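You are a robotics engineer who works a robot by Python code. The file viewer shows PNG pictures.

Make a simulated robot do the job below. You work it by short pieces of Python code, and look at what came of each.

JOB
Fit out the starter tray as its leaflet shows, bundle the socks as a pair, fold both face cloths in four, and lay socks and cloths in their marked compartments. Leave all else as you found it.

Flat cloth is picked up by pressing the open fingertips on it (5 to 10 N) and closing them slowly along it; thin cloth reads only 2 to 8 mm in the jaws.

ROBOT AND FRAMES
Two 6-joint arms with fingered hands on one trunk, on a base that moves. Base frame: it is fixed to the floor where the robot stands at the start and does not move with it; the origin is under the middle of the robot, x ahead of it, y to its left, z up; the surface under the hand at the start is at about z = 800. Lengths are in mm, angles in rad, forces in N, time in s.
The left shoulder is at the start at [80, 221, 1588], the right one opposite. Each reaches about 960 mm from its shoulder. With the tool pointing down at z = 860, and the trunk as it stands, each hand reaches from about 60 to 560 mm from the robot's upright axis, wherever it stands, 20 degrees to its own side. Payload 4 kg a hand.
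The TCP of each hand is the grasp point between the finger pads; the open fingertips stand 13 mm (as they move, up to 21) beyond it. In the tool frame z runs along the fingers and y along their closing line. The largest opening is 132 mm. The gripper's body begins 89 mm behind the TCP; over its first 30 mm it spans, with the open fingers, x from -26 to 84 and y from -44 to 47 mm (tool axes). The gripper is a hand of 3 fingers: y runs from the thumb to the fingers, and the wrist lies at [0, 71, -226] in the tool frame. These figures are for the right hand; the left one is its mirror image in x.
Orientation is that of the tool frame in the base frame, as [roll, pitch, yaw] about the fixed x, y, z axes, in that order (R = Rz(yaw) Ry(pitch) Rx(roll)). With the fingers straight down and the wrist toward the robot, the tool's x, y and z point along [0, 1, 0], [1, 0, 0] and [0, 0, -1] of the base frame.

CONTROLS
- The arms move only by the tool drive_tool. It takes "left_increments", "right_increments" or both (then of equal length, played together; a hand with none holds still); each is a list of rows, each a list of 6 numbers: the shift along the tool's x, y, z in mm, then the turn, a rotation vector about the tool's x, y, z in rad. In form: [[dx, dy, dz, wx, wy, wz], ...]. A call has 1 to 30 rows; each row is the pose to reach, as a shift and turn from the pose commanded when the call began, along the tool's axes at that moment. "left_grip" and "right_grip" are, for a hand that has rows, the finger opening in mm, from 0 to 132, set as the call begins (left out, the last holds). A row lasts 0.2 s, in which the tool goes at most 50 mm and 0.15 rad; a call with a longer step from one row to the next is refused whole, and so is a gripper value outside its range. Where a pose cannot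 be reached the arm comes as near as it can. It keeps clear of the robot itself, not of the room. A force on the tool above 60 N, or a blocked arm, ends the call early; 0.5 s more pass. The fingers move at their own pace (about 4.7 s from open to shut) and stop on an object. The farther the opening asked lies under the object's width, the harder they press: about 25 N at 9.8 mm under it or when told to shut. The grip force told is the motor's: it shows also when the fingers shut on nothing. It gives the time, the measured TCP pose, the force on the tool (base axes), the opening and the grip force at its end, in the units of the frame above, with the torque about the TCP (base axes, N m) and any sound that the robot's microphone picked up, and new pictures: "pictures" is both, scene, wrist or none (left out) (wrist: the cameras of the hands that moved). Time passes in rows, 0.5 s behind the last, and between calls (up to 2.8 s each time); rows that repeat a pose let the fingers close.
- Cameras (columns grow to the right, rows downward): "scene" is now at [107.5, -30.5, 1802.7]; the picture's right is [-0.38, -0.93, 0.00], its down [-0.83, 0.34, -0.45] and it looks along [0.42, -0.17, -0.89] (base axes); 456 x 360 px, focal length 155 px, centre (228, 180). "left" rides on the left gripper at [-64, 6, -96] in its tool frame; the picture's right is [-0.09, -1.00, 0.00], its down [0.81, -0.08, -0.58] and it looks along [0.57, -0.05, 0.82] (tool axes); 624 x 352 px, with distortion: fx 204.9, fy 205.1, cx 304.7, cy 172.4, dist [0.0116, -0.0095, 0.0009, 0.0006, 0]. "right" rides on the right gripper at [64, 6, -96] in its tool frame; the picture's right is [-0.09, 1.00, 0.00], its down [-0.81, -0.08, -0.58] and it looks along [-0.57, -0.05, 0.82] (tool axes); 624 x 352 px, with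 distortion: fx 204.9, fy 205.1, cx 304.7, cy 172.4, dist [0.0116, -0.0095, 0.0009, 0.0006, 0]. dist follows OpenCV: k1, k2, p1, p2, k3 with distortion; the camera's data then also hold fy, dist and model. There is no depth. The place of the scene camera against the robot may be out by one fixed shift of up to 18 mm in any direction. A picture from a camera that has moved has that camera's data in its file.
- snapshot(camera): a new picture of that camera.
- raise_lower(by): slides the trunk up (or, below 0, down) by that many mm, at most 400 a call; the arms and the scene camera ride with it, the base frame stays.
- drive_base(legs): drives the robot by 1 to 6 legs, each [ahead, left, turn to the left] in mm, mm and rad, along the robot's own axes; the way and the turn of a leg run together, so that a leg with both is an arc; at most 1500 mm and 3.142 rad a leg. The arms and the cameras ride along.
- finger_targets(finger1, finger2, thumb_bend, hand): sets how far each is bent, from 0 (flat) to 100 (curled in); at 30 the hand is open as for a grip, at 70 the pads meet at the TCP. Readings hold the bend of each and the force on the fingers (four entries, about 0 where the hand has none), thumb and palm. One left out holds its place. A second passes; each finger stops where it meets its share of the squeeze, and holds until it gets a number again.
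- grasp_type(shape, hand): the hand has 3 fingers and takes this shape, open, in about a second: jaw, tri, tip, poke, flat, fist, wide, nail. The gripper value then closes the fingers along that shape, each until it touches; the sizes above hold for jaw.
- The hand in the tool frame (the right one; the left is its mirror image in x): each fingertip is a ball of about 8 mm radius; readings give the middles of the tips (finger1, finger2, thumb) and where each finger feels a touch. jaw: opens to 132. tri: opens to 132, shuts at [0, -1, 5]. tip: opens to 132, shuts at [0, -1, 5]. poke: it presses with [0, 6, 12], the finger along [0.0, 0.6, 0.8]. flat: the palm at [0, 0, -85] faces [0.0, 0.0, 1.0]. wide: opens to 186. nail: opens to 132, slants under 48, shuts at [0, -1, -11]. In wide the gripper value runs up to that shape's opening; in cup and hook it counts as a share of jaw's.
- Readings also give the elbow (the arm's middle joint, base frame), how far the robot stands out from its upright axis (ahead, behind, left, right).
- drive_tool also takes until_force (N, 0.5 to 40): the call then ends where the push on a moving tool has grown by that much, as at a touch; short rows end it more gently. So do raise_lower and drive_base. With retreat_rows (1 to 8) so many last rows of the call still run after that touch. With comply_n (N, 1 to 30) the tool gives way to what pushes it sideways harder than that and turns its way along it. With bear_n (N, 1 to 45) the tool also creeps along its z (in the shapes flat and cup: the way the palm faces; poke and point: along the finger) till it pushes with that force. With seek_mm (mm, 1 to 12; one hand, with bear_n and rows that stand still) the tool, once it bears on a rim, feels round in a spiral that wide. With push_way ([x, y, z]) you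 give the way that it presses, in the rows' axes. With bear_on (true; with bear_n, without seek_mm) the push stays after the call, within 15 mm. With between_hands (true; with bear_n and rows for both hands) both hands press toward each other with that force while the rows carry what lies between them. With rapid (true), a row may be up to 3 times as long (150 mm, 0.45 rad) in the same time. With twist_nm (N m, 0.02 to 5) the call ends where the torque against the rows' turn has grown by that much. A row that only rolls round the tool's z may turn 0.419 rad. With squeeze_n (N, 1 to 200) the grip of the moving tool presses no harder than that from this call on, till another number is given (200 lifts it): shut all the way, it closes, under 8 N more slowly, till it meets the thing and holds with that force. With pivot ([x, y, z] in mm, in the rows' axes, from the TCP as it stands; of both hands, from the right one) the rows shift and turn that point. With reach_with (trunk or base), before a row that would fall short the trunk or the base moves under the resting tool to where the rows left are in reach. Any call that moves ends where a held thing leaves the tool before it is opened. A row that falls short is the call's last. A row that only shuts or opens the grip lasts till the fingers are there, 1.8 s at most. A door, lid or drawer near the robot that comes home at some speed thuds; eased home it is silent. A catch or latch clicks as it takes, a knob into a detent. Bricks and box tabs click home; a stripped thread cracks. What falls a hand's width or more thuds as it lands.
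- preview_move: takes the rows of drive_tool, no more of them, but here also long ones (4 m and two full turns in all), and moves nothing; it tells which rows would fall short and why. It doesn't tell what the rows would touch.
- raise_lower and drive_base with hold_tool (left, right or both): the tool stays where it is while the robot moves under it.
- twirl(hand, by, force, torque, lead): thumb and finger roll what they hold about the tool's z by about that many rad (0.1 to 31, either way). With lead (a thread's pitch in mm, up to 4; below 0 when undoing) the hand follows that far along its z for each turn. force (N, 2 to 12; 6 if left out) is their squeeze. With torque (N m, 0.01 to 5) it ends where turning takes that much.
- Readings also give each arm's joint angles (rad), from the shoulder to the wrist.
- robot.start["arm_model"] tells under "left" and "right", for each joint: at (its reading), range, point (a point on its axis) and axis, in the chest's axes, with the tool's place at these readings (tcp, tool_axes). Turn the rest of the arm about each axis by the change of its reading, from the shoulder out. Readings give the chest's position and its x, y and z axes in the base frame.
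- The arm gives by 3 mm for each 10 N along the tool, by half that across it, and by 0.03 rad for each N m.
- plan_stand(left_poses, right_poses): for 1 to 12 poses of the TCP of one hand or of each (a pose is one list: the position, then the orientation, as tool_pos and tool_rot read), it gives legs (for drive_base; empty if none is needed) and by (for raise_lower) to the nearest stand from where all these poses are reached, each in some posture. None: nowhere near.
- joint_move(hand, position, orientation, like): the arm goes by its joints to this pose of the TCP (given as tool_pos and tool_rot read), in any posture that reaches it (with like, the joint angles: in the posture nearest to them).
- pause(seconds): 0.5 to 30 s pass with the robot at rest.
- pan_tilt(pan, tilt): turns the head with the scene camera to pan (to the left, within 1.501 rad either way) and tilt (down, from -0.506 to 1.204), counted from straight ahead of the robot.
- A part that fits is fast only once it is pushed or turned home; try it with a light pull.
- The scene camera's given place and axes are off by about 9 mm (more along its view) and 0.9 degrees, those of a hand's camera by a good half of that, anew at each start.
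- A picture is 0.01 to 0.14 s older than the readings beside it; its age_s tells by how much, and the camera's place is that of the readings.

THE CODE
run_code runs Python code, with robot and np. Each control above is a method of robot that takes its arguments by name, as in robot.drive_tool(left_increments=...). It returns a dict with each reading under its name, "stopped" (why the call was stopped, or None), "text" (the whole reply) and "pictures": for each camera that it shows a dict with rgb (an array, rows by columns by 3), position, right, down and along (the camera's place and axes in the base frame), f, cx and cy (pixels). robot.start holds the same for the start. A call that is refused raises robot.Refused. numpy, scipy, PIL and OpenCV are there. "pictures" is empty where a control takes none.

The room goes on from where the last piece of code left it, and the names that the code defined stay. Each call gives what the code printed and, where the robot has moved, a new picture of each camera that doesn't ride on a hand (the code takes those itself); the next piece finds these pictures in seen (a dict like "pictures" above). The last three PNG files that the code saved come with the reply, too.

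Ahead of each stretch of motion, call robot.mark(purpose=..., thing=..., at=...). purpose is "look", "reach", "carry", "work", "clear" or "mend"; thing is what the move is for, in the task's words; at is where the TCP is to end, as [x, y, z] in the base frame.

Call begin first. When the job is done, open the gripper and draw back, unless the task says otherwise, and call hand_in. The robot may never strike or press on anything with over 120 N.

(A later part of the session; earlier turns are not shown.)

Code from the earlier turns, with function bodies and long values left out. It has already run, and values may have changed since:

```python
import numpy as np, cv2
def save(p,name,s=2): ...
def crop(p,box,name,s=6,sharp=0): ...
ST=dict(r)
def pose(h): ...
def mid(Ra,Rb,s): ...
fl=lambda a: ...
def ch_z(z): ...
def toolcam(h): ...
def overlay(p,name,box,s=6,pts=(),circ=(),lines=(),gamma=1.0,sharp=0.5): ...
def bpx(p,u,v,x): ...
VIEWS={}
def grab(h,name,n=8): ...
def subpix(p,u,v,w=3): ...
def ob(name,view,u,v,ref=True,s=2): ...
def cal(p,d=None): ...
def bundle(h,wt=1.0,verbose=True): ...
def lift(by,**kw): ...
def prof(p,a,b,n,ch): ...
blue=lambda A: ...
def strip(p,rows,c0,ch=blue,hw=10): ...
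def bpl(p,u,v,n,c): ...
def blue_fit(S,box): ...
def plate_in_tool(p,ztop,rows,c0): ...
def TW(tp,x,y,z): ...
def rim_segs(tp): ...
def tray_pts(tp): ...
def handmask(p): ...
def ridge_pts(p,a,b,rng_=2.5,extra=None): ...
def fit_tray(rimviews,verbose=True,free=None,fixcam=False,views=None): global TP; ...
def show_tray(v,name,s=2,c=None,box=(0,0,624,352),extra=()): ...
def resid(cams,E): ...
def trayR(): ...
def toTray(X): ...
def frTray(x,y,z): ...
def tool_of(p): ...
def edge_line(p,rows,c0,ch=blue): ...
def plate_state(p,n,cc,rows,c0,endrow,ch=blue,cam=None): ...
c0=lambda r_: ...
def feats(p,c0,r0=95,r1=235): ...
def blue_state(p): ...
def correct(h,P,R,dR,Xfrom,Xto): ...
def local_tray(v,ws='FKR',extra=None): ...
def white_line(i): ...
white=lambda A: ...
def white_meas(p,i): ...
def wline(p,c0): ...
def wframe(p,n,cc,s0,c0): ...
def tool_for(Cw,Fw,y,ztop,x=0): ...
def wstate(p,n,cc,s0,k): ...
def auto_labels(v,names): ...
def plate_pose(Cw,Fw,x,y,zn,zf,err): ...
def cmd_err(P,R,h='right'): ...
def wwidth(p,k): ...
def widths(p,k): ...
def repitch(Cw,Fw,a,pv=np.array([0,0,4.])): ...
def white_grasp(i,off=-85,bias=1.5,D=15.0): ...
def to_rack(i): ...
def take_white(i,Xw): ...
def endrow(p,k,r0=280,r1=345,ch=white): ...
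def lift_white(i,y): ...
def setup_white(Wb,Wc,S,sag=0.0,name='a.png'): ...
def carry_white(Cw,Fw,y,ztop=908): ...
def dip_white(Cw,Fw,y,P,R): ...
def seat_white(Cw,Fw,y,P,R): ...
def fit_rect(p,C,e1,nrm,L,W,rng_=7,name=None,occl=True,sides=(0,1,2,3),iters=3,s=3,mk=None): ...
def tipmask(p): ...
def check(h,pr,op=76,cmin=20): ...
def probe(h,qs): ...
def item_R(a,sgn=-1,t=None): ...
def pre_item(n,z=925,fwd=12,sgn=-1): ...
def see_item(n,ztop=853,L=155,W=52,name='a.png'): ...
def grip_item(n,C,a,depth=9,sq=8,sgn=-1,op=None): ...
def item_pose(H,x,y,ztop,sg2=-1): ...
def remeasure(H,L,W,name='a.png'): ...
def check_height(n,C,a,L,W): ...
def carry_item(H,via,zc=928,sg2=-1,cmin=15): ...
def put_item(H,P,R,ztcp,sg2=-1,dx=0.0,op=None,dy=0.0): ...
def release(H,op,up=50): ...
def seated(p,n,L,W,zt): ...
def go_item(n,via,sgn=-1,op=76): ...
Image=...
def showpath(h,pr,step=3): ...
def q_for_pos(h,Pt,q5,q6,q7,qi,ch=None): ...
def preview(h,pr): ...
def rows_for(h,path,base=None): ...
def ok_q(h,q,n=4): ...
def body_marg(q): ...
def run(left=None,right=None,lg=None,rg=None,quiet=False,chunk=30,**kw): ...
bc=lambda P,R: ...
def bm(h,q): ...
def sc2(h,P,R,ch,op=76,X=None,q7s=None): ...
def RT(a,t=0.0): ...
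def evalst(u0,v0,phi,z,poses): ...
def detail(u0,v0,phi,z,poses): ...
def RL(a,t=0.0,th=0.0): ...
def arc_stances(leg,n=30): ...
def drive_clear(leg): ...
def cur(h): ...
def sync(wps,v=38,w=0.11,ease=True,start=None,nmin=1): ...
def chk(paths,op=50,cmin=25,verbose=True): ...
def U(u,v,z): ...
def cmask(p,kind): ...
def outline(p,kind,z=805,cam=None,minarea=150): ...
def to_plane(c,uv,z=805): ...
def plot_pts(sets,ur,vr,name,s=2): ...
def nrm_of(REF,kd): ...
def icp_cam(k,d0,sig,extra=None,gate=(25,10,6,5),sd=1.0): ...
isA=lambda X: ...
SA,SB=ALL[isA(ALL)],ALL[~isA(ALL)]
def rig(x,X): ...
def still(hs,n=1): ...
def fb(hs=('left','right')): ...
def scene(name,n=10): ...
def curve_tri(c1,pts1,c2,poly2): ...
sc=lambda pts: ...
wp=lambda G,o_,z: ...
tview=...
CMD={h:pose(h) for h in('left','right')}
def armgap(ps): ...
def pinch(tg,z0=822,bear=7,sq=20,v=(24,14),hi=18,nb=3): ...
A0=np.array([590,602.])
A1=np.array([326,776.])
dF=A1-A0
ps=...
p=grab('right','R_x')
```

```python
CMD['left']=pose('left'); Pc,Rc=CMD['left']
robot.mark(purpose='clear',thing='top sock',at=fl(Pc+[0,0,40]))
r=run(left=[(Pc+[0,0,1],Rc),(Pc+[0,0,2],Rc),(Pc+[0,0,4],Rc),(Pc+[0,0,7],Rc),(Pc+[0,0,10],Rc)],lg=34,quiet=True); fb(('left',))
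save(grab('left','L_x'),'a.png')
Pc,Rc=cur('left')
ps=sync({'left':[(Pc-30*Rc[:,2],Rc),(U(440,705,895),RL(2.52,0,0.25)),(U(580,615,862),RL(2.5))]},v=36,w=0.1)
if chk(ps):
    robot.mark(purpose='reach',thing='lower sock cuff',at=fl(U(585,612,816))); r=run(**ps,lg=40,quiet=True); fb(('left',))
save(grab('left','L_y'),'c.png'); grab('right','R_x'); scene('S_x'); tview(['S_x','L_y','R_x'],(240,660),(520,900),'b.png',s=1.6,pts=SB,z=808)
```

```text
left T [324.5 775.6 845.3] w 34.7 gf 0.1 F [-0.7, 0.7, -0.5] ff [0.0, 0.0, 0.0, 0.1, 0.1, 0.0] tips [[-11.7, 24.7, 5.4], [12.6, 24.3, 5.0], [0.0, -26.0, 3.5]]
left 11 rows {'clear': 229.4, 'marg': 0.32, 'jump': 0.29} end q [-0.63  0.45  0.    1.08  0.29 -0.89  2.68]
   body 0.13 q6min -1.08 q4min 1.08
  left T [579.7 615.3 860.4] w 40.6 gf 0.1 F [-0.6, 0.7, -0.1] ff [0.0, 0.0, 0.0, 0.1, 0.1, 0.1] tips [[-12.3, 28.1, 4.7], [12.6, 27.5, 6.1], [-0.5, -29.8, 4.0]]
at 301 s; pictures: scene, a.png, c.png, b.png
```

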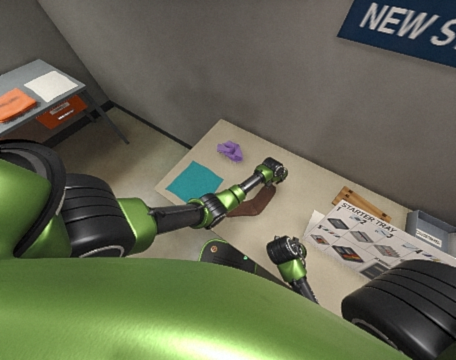

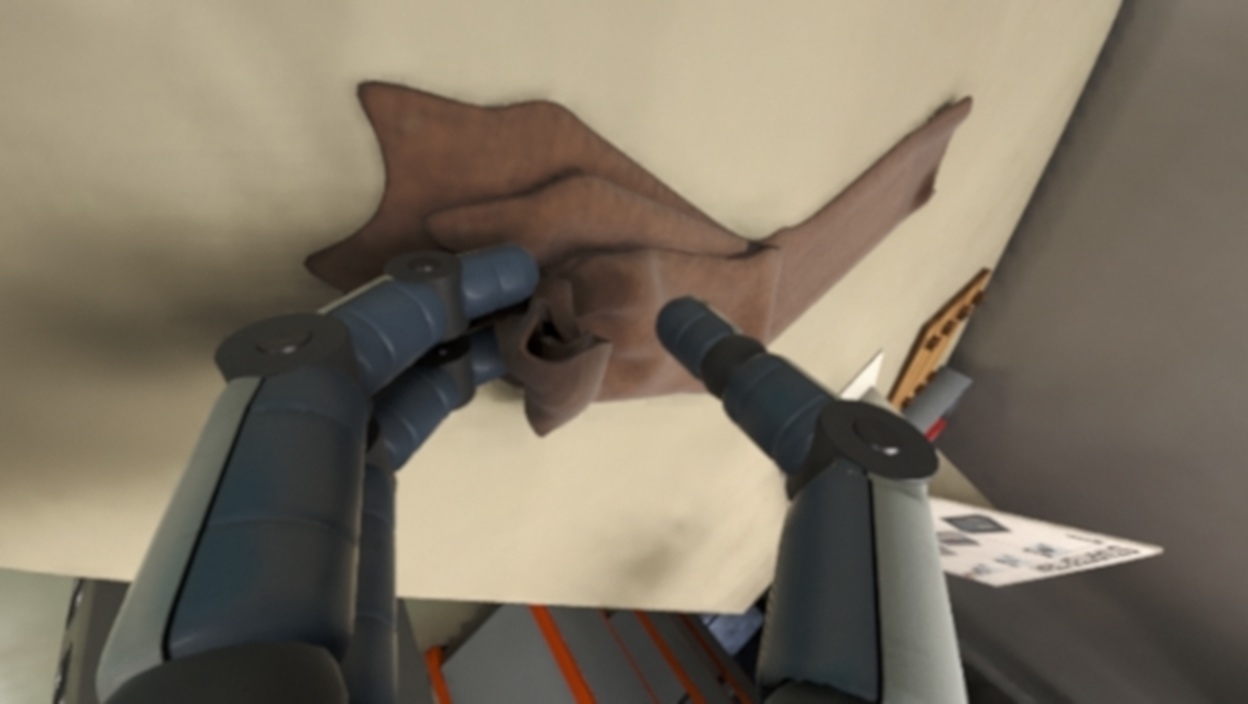

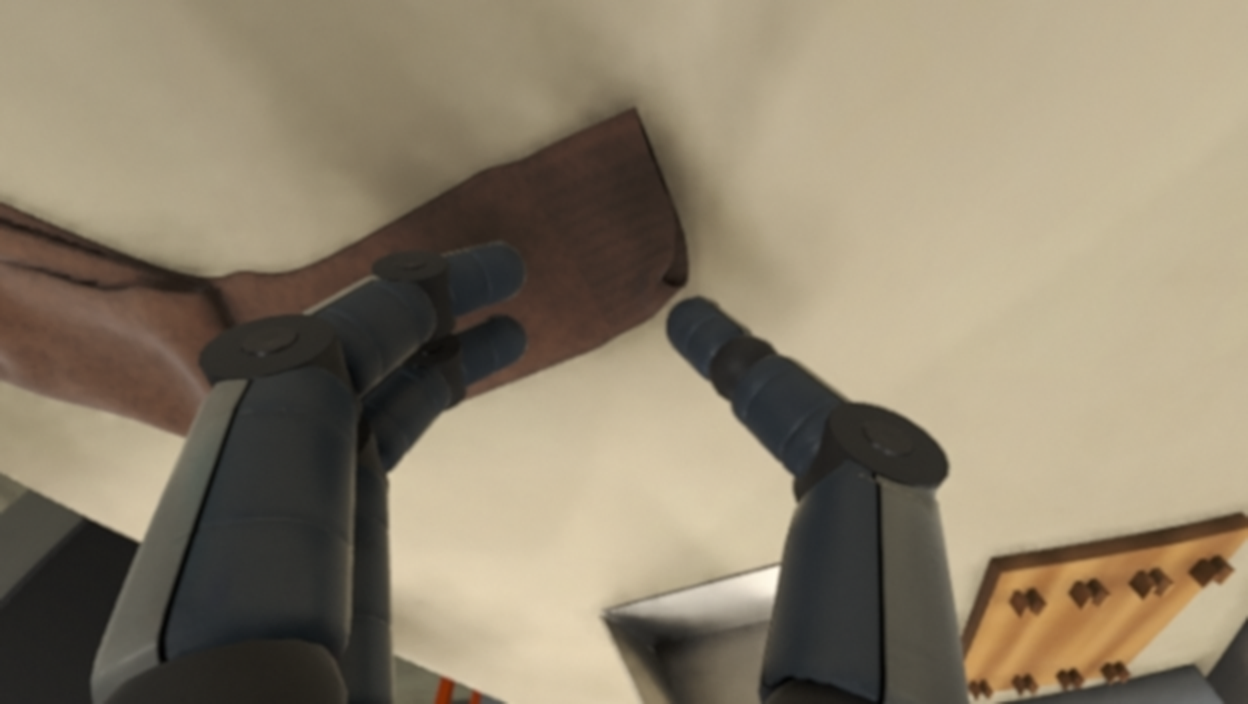

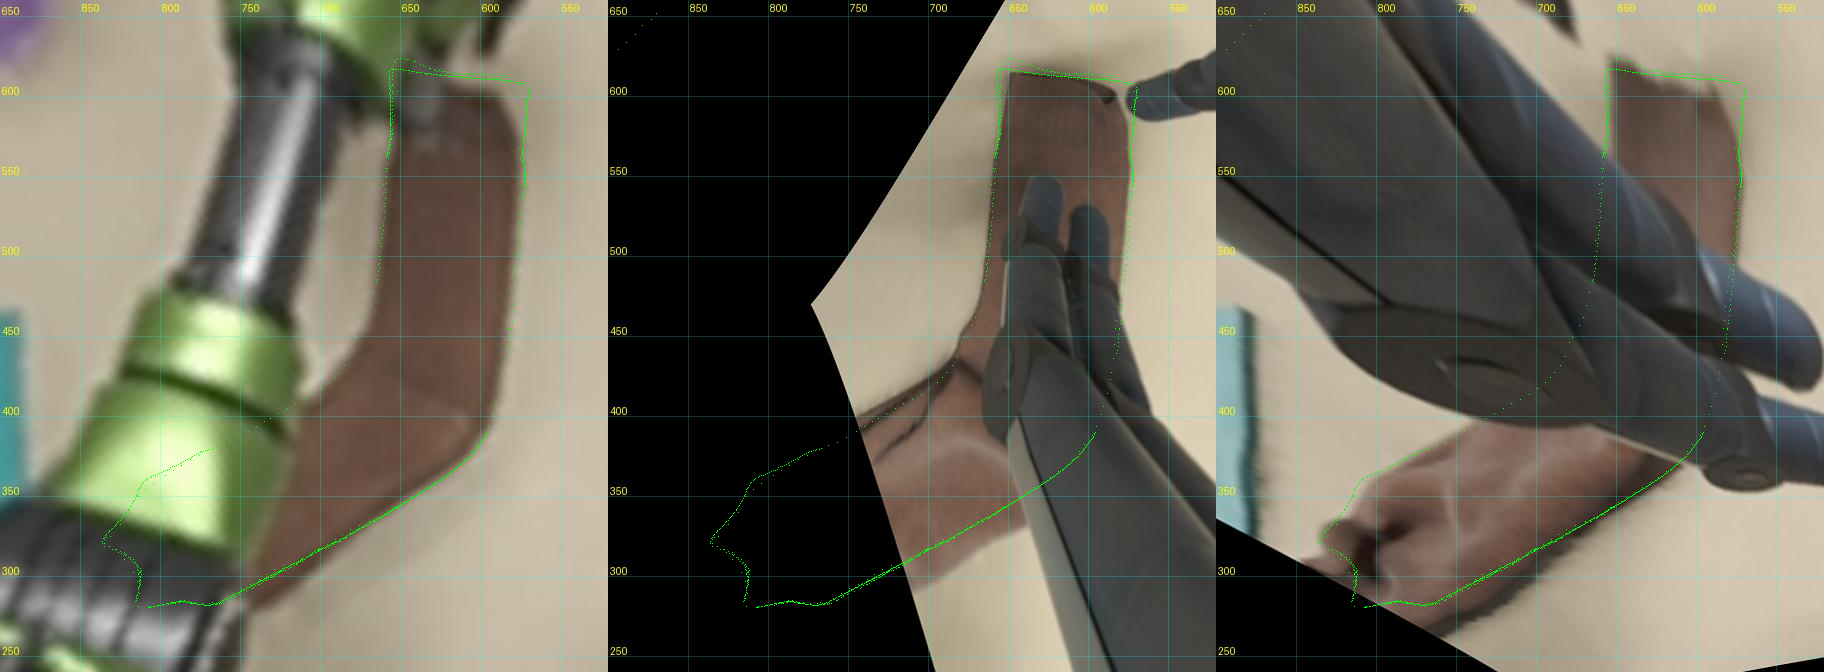

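```python
r=pinch({'left':((584,615),RL(2.5))},z0=820)
save(VIEWS['pinch_left'],'a.png')
robot.mark(purpose='work',thing='socks: fold the lower cuff to the toes',at=fl(U(335,772,846)))
A0=np.array([584,615.]); A1=np.array([335,774.]); dF=A1-A0
ps=sync({'left':[(U(*(A0+0.03*dF),838),RL(2.5,0,0.02)),(U(*(A0+0.16*dF),876),RL(2.51,0,0.08)),(U(*(A0+0.34*dF),920),RL(2.52,0,0.2)),(U(*(A0+0.54*dF),944),RL(2.53,0,0.33)),(U(*(A0+0.8*dF),900),RL(2.53,0,0.5)),(U(*A1,852),RL(2.53,0,0.62))]},v=[12,24,28,28,26,20],w=0.08)
if ST['left_grip_width']>0.5 or abs(ST['left_fingertips'][0][1]-ST['left_fingertips'][1][1])>5:
    if chk(ps): r=run(**ps,quiet=True); fb(('left',))
save(grab('left','L_x'),'b.png'); p=grab('right','R_x'); scene('S_x'); tview(['S_x','L_x','R_x'],(240,500),(560,900),'c.png',s=1.8,pts=SB,z=815)
```

```text
left T [584.8 614.9 815.6] w 41.3 gf 0.1 F [-2.1, 1.7, 8.3] ff [0.1, 0.1, 0.1, 0.0, 0.0, 0.0] tips [[-12.3, 28.1, 4.7], [11.4, 28.1, 4.8], [-0.5, -29.8, 4.0]]
  left T [584.  615.7 813.7] w 9.0 gf 20.0 F [-4.1, 0.8, 6.5] ff [0.0, 0.0, 0.1, 0.0, 0.0, 0.0] tips [[-12.2, 17.7, 3.2], [12.5, 18.4, 2.6], [-0.2, 6.6, -1.3]]
t 308.0 None
left 18 rows {'clear': 236.65, 'marg': 0.34, 'jump': 0.18} end q [ 0.05 -0.48  0.    1.82  1.42 -0.98  1.47]
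   body 0.32 q6min -0.99 q4min 0.87
  left T [334.8 774.  849.6] w 4.3 gf 20.4 F [-0.6, -0.1, -0.9] ff [0.0, 0.0, 0.0, 0.0, 0.1, 0.0] tips [[-12.3, 17.1, 4.6], [12.6, 17.7, 4.5], [0.2, 6.9, -1.2]]
at 314 s; pictures: scene, a.png, b.png, c.png
```

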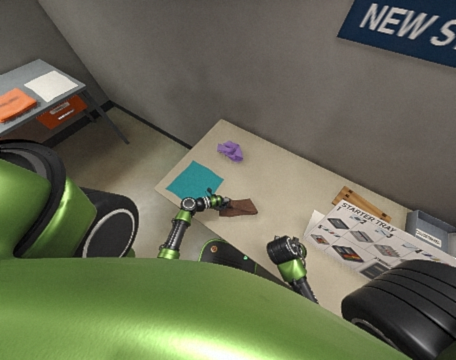

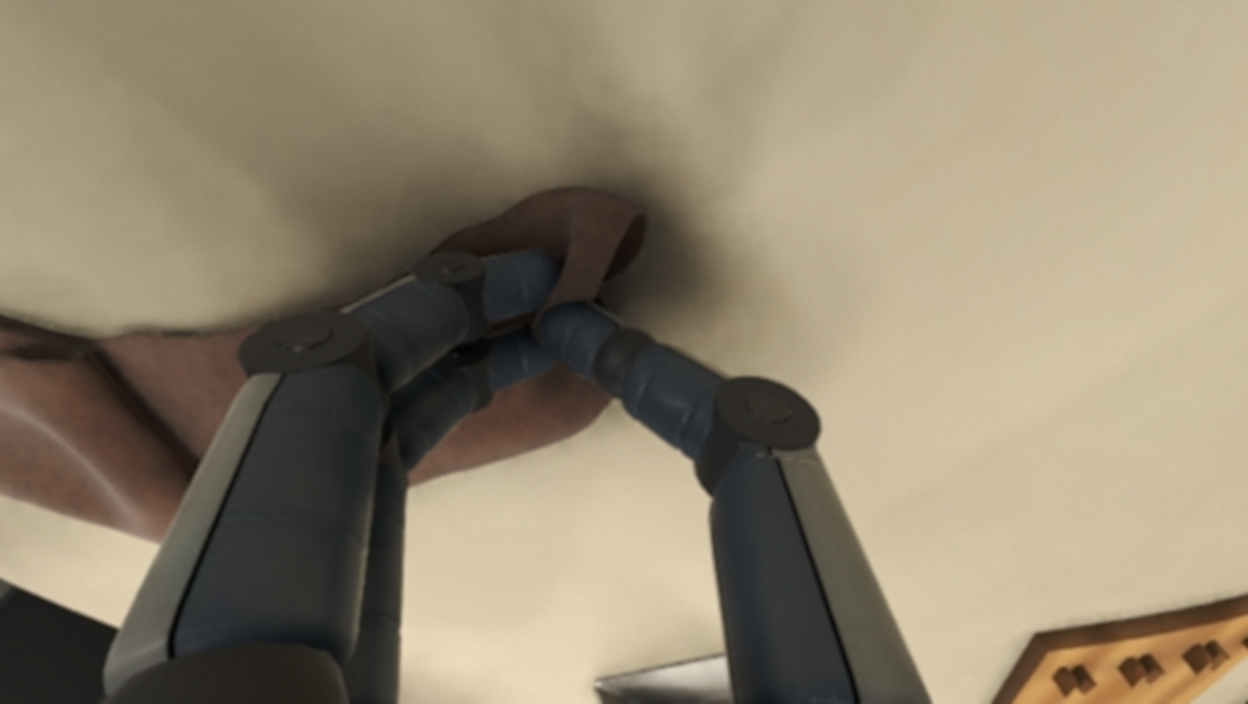

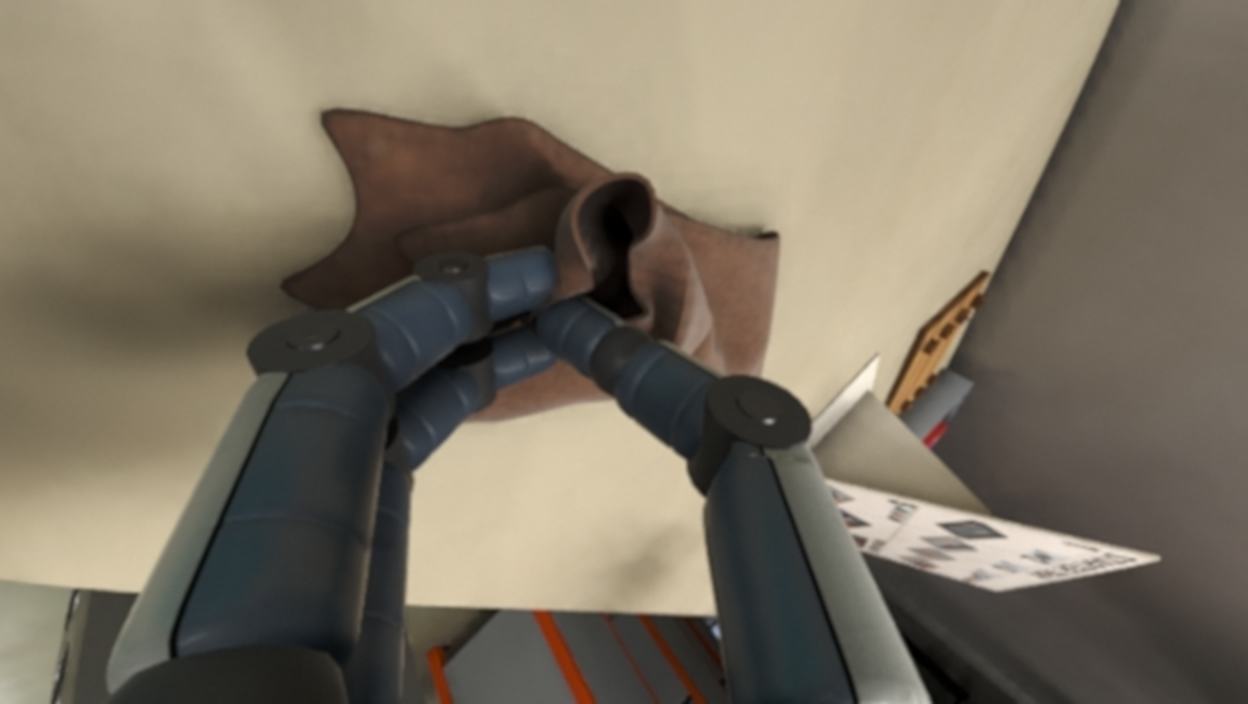

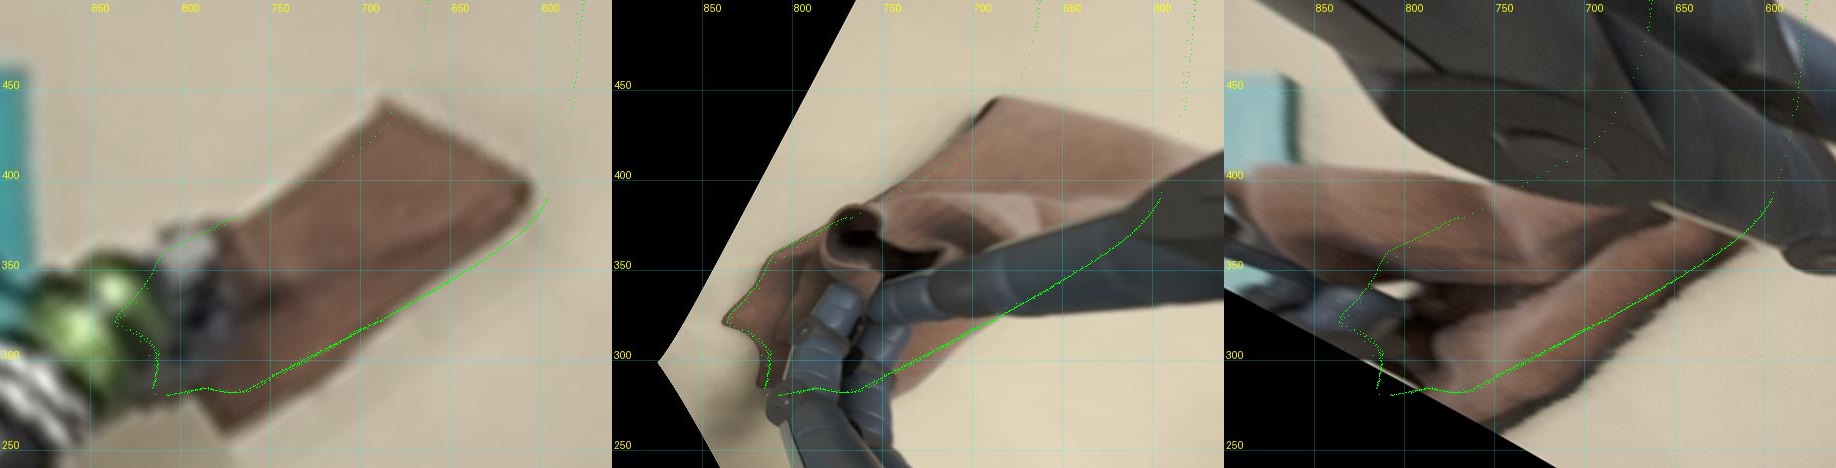

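```python
CMD['left']=pose('left'); Pc,Rc=CMD['left']
robot.mark(purpose='clear',thing='lower sock',at=fl(Pc+[0,0,40]))
d=U(-6,7,0)-U(0,0,0)
r=run(left=[(Pc+d*0.5-[0,0,2],Rc),(Pc+d-[0,0,4],Rc)],quiet=True); Pc,Rc=cur('left')
r=run(left=[(Pc+[0,0,1],Rc),(Pc+[0,0,2],Rc),(Pc+[0,0,4],Rc),(Pc+[0,0,7],Rc),(Pc+[0,0,10],Rc)],lg=34,quiet=True); fb(('left',))
save(grab('left','L_x'),'a.png')
for a0 in (0.7,0.85,1.0):
    print(a0,[d_[0] for d_ in evalst(12.2,578.4,0.343,1459,[('left',(405,668,816),RT(a0,0)),('left',(405,668,890),RT(a0,-0.05)),('left',(370,720,915),RT(a0,-0.5)),('left',(320,790,855),RT(a0-0.1,-1.0)),('left',(320,790,855),RT(a0-0.1,-0.8))])[2]])
```

```text
left T [329.3 781.  855.5] w 34.7 gf 0.1 F [-0.4, 0.4, 0.0] ff [0.1, 0.0, 0.0, 0.0, 0.0, 0.1] tips [[-12.2, 25.3, 6.1], [11.9, 25.1, 4.9], [0.7, -26.2, 4.1]]
0.7 [np.float64(0.8), np.float64(-0.6), np.float64(-0.2), np.float64(-1.1), np.float64(-1.0)]
0.85 [np.float64(1.3), np.float64(0.1), np.float64(0.7), np.float64(-0.3), np.float64(-0.2)]
1.0 [np.float64(2.0), np.float64(0.8), np.float64(1.8), np.float64(0.7), np.float64(0.8)]
at 317 s; pictures: scene, a.png
```

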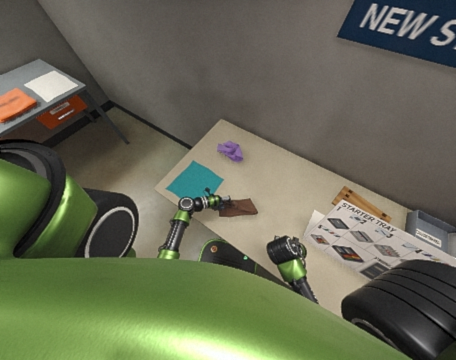

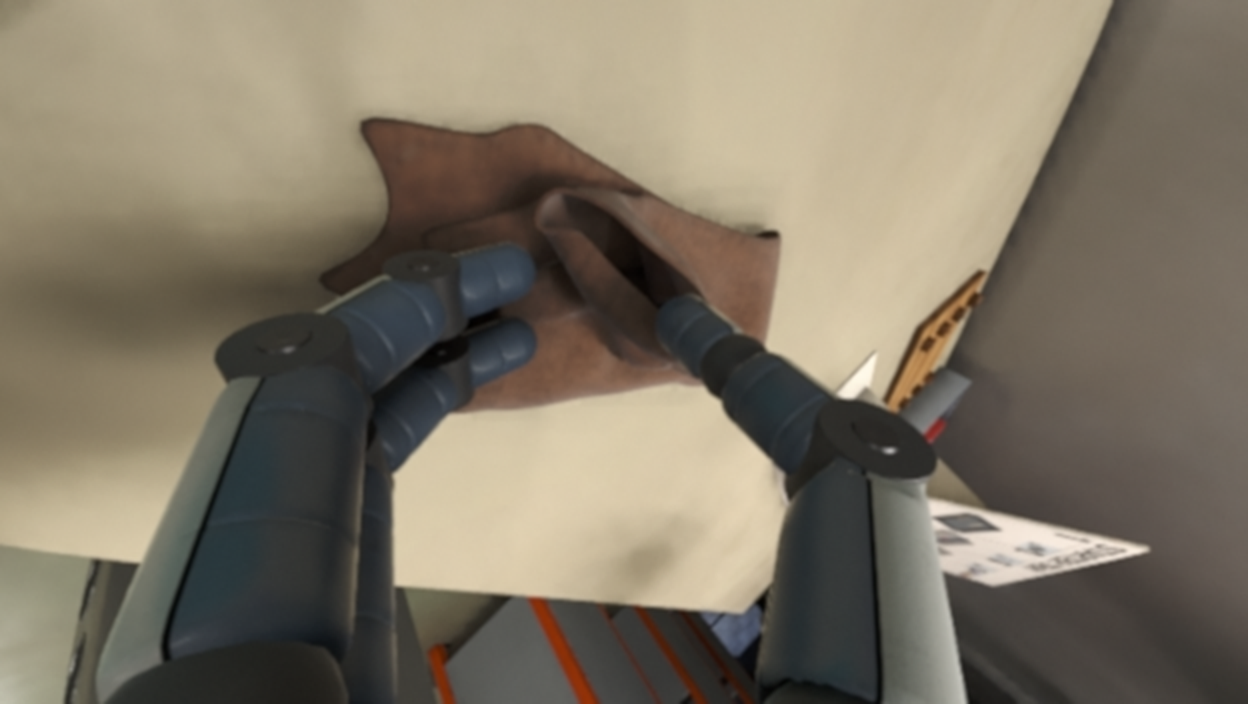

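```python
Pc,Rc=cur('left'); Rh_=RT(1.08,-0.1)
ps=sync({'left':[(Pc-22*Rc[:,2],mid(Rc,Rh_,0.08)),(U(360,735,892),mid(Rc,Rh_,0.55)),(U(400,675,880),Rh_)]},v=36,w=0.125)
if chk(ps,op=120):
    robot.mark(purpose='reach',thing='socks (heel end of the pair)',at=fl(U(405,665,816))); r=run(**ps,lg=112,quiet=True); fb(('left',))
save(grab('left','L_y'),'a.png'); grab('right','R_x'); scene('S_x'); tview(['S_x','L_y','R_x'],(240,500),(560,900),'b.png',s=1.8,pts=SB,z=810)
```

```text
left 14 rows {'clear': 263.71, 'marg': 0.17, 'jump': 0.12} end q [-0.5   0.07  0.    1.65  0.71 -1.83  1.35]
   body 0.19 q6min -1.83 q4min 1.65
  left T [401.  675.3 880. ] w 112.7 gf 0.1 F [-1.0, 0.8, -0.5] ff [0.0, 0.0, 0.0, 0.0, 0.0, 0.0] tips [[-12.0, 64.4, 5.3], [11.9, 63.8, 6.2], [0.3, -64.7, 4.6]]
at 320 s; pictures: scene, a.png, b.png
```

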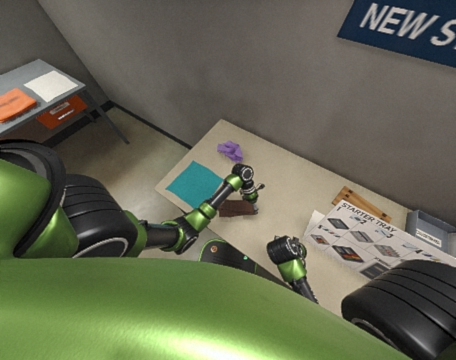

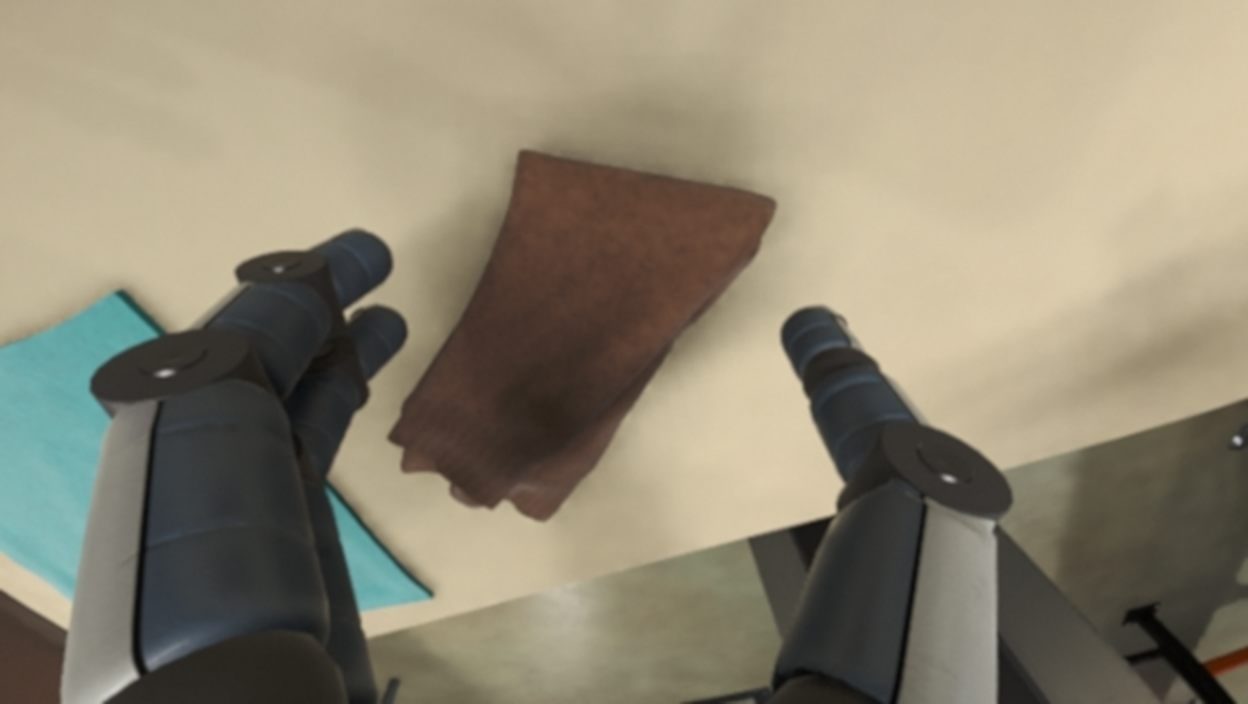

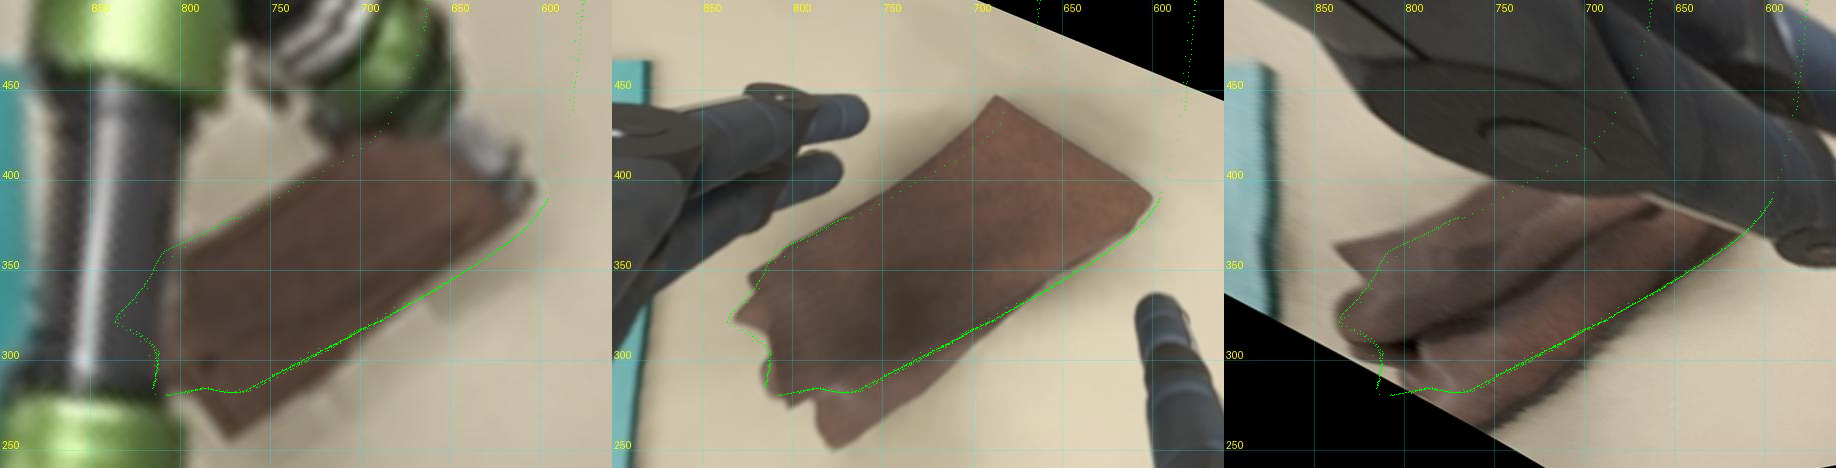

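```python
Rg=RT(1.0,0.0)
ps=sync({'left':[(U(397,659,842),Rg),(U(397,659,820),Rg)]},v=[24,14]); assert chk(ps,op=118)
r=run(**ps,lg=118,quiet=True)
r=run(**still(('left',),3),bear_n=5,quiet=True); fb(('left',)); save(grab('left','L_x'),'a.png')
r=run(**still(('left',),20),lg=0,bear_n=5,squeeze_n=20,quiet=True); fb(('left',)); print(r['time'],r['stopped'])
P,R_=pose('left'); CMD['left']=(P+R_[:,2]*0.3*ST['left_force'][2],R_)
save(grab('left','L_y'),'b.png'); p=grab('right','R_x'); crop(p,(340,50,624,230),'c.png',4)
```

```text
left 5 rows {'clear': 246.32, 'marg': 0.18, 'jump': 0.1} end q [-0.56  0.15  0.    1.38  0.66 -1.77  1.27]
   body 0.94 q6min -1.83 q4min 1.38
  left T [397.4 659.4 815.8] w 119.3 gf 0.1 F [-1.1, 0.2, -0.9] ff [0.1, 0.0, 0.0, 0.0, 0.0, 0.1] tips [[-12.3, 67.3, 4.9], [12.3, 66.2, 4.9], [0.9, -69.0, 4.3]]
  left T [397.6 659.2 816.1] w 8.2 gf 20.0 F [-1.4, 1.4, 4.6] ff [0.0, 4.3, 0.1, 0.0, 0.0, 0.0] tips [[-11.9, 26.9, 4.1], [12.1, 17.0, 7.4], [0.2, 1.1, 1.9]]
331.8 None
at 333 s; pictures: scene, a.png, b.png, c.png
```

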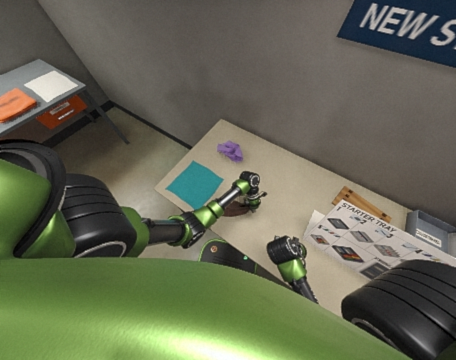

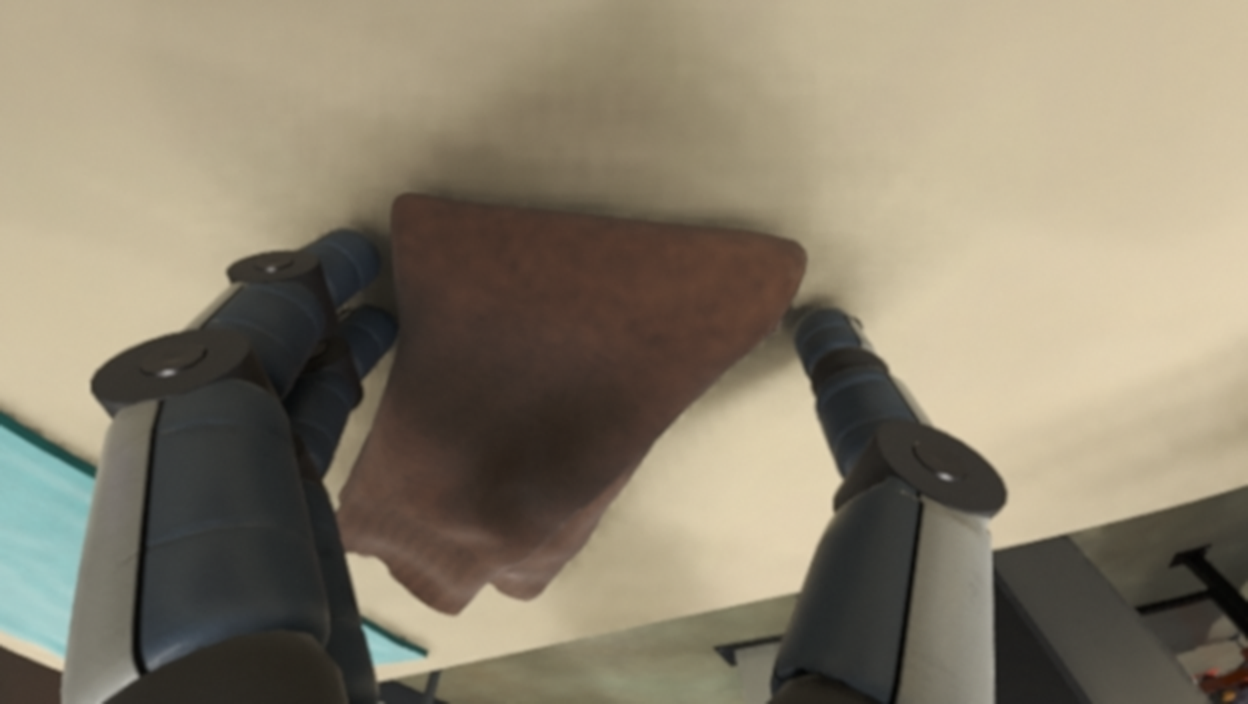

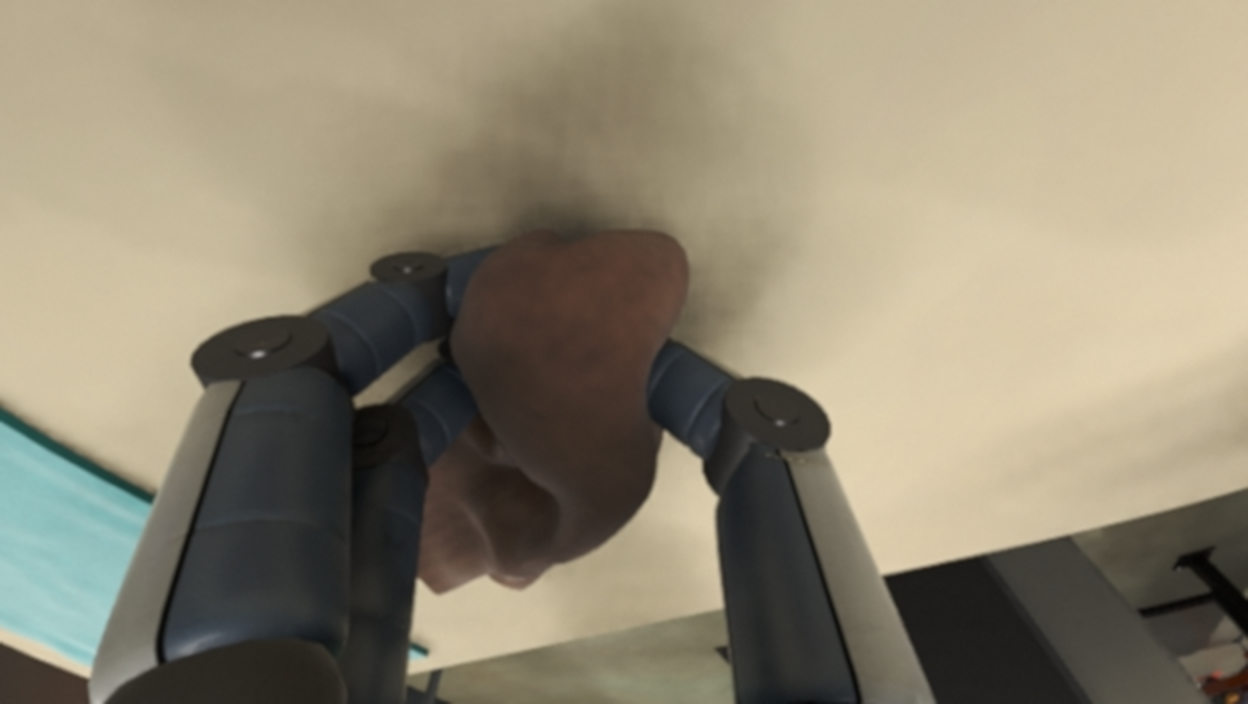

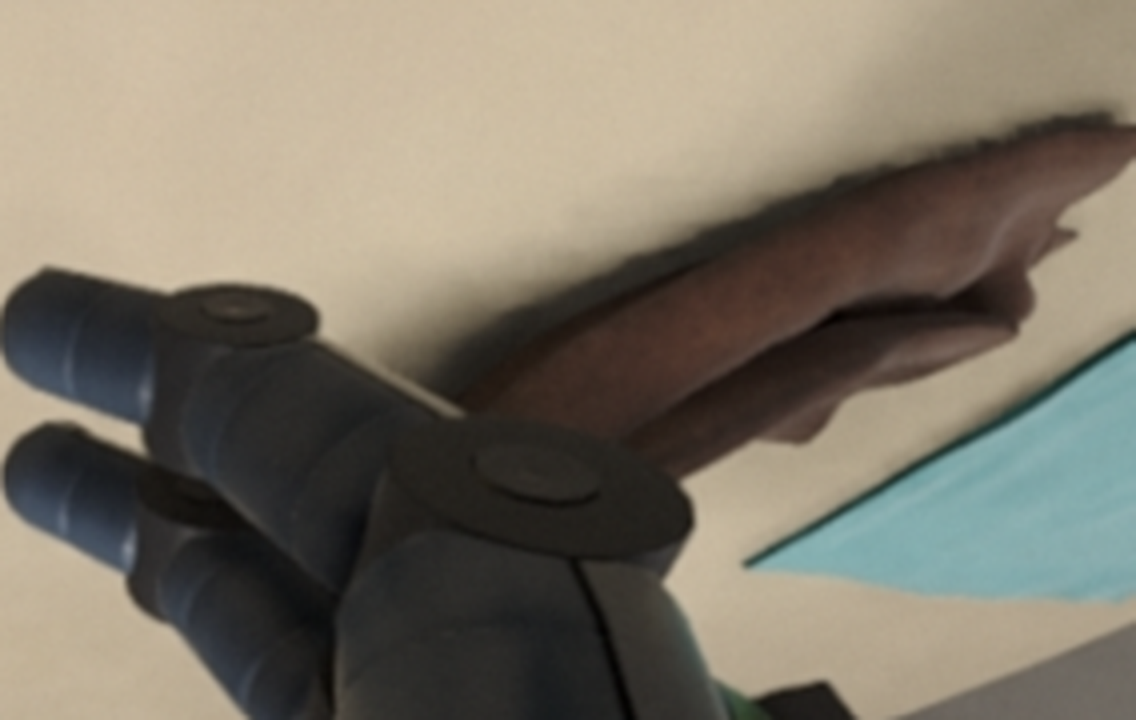

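```python
A0=np.array([397,659.]); ds_=np.array([-0.56,0.83]); W3=lambda s,z:U(*(A0+s*ds_),z)
robot.mark(purpose='work',thing='socks: fold the heel end onto the toes',at=fl(W3(125,855)))
ps=sync({'left':[(W3(2,838),RT(1.0,-0.12)),(W3(22,875),RT(1.02,-0.38)),(W3(65,897),RT(1.04,-0.7))]},v=18,w=0.09)
if chk(ps,op=20): r=run(**ps,quiet=True); fb(('left',))
save(grab('left','L_y'),'b.png'); p=grab('right','R_x'); crop(p,(340,50,624,260),'c.png',4); crop(scene('S_x'),(190,160,290,240),'a.png',10)
```

```text
left 9 rows {'clear': 260.41, 'marg': 0.25, 'jump': 0.12} end q [-0.2  -0.31  0.    1.93  0.95 -1.61  0.68]
   body 0.53 q6min -1.76 q4min 1.43
  left T [359.8 713.1 894.8] w 5.5 gf 20.1 F [-0.4, 0.6, 0.2] ff [0.0, 0.0, 0.0, 0.1, 0.1, 0.0] tips [[-11.9, 25.6, 3.5], [11.8, 17.1, 7.5], [0.2, 1.1, 1.9]]
at 337 s; pictures: scene, b.png, c.png, a.png
```

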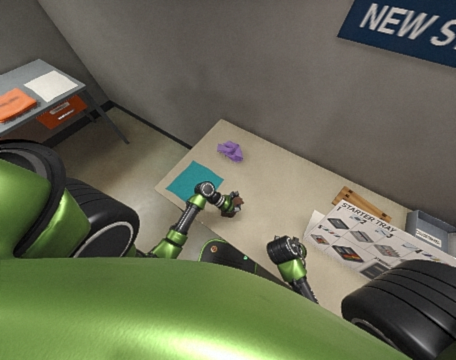

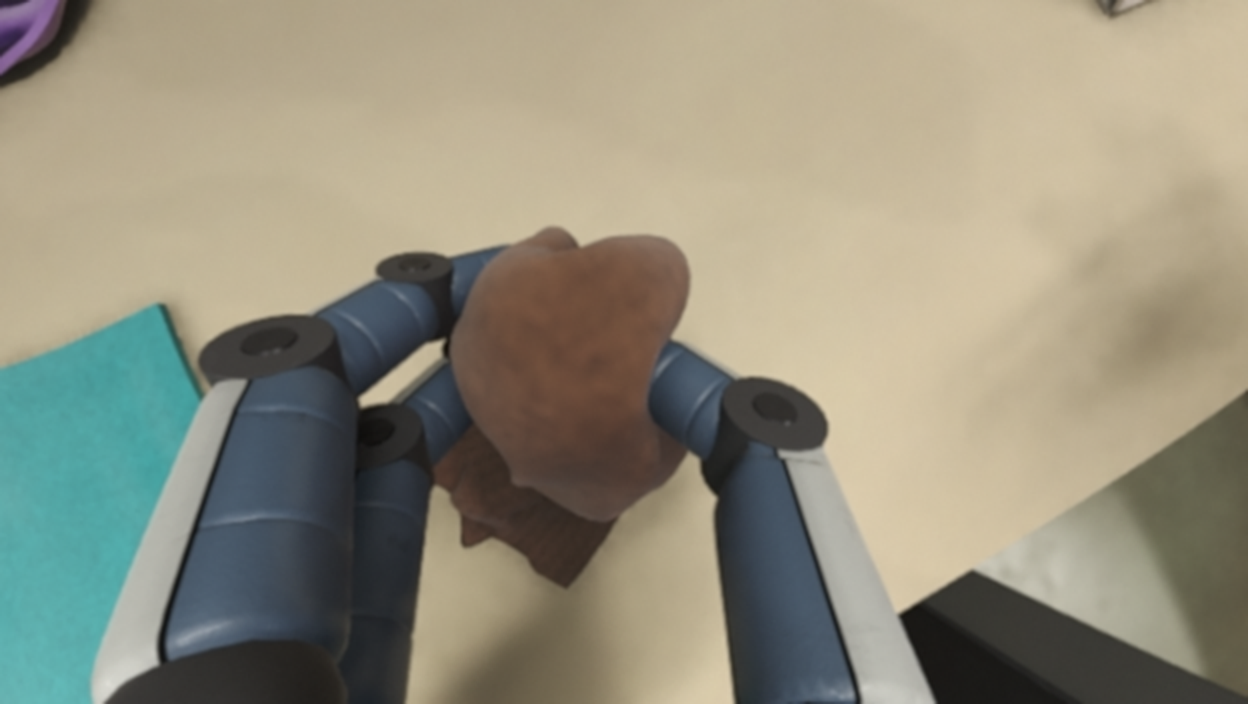

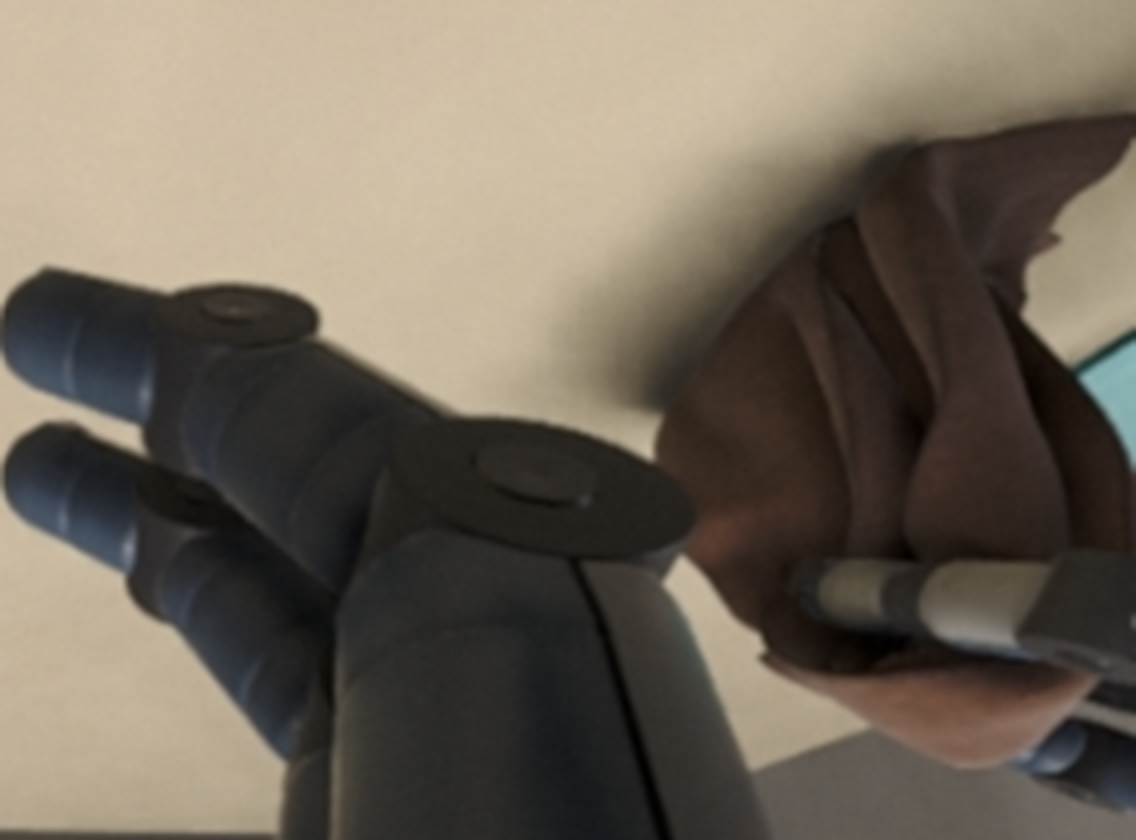

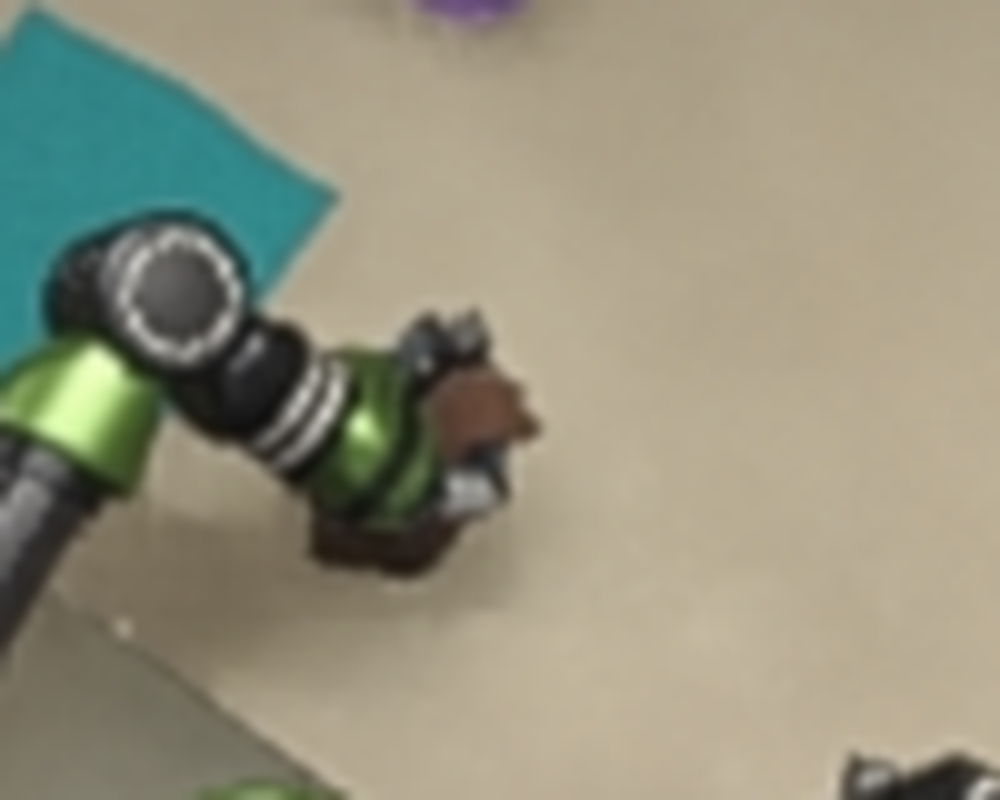

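```python
W3=lambda s,z:U(*(A0+s*ds_+np.array([0.83,0.56])*(s-65)*0.08),z)
for a_e,t_e in ((1.0,-1.15),(1.05,-1.1),(1.1,-1.05)):
    ps=sync({'left':[(W3(98,886),RT(1.04,-0.93)),(W3(124,858),RT(a_e,t_e))]},v=16,w=0.09)
    if chk(ps,op=20): r=run(**ps,quiet=True); fb(('left',)); break
save(grab('left','L_y'),'b.png'); p=grab('right','R_x'); Image.fromarray(p['rgb'][50:260,340:624][::-1,::-1]).resize((1136,840),Image.LANCZOS).save('c.png'); crop(scene('S_x'),(190,160,290,240),'a.png',10)
```

```text
left 7 rows {'clear': 355.28, 'marg': 0.24, 'jump': 0.14} end q [ 0.24 -0.34  0.    1.59  1.16 -1.77 -0.13]
   body 0.13 q6min -1.77 q4min 1.59
  left T [330.9 765.  856.5] w 5.1 gf 20.2 F [-1.0, 1.7, 0.3] ff [0.0, 0.0, 0.0, 0.0, 0.0, 0.0] tips [[-11.9, 25.6, 3.5], [11.8, 17.1, 7.5], [0.2, 1.1, 1.9]]
at 339 s; pictures: scene, b.png, c.png, a.png
```

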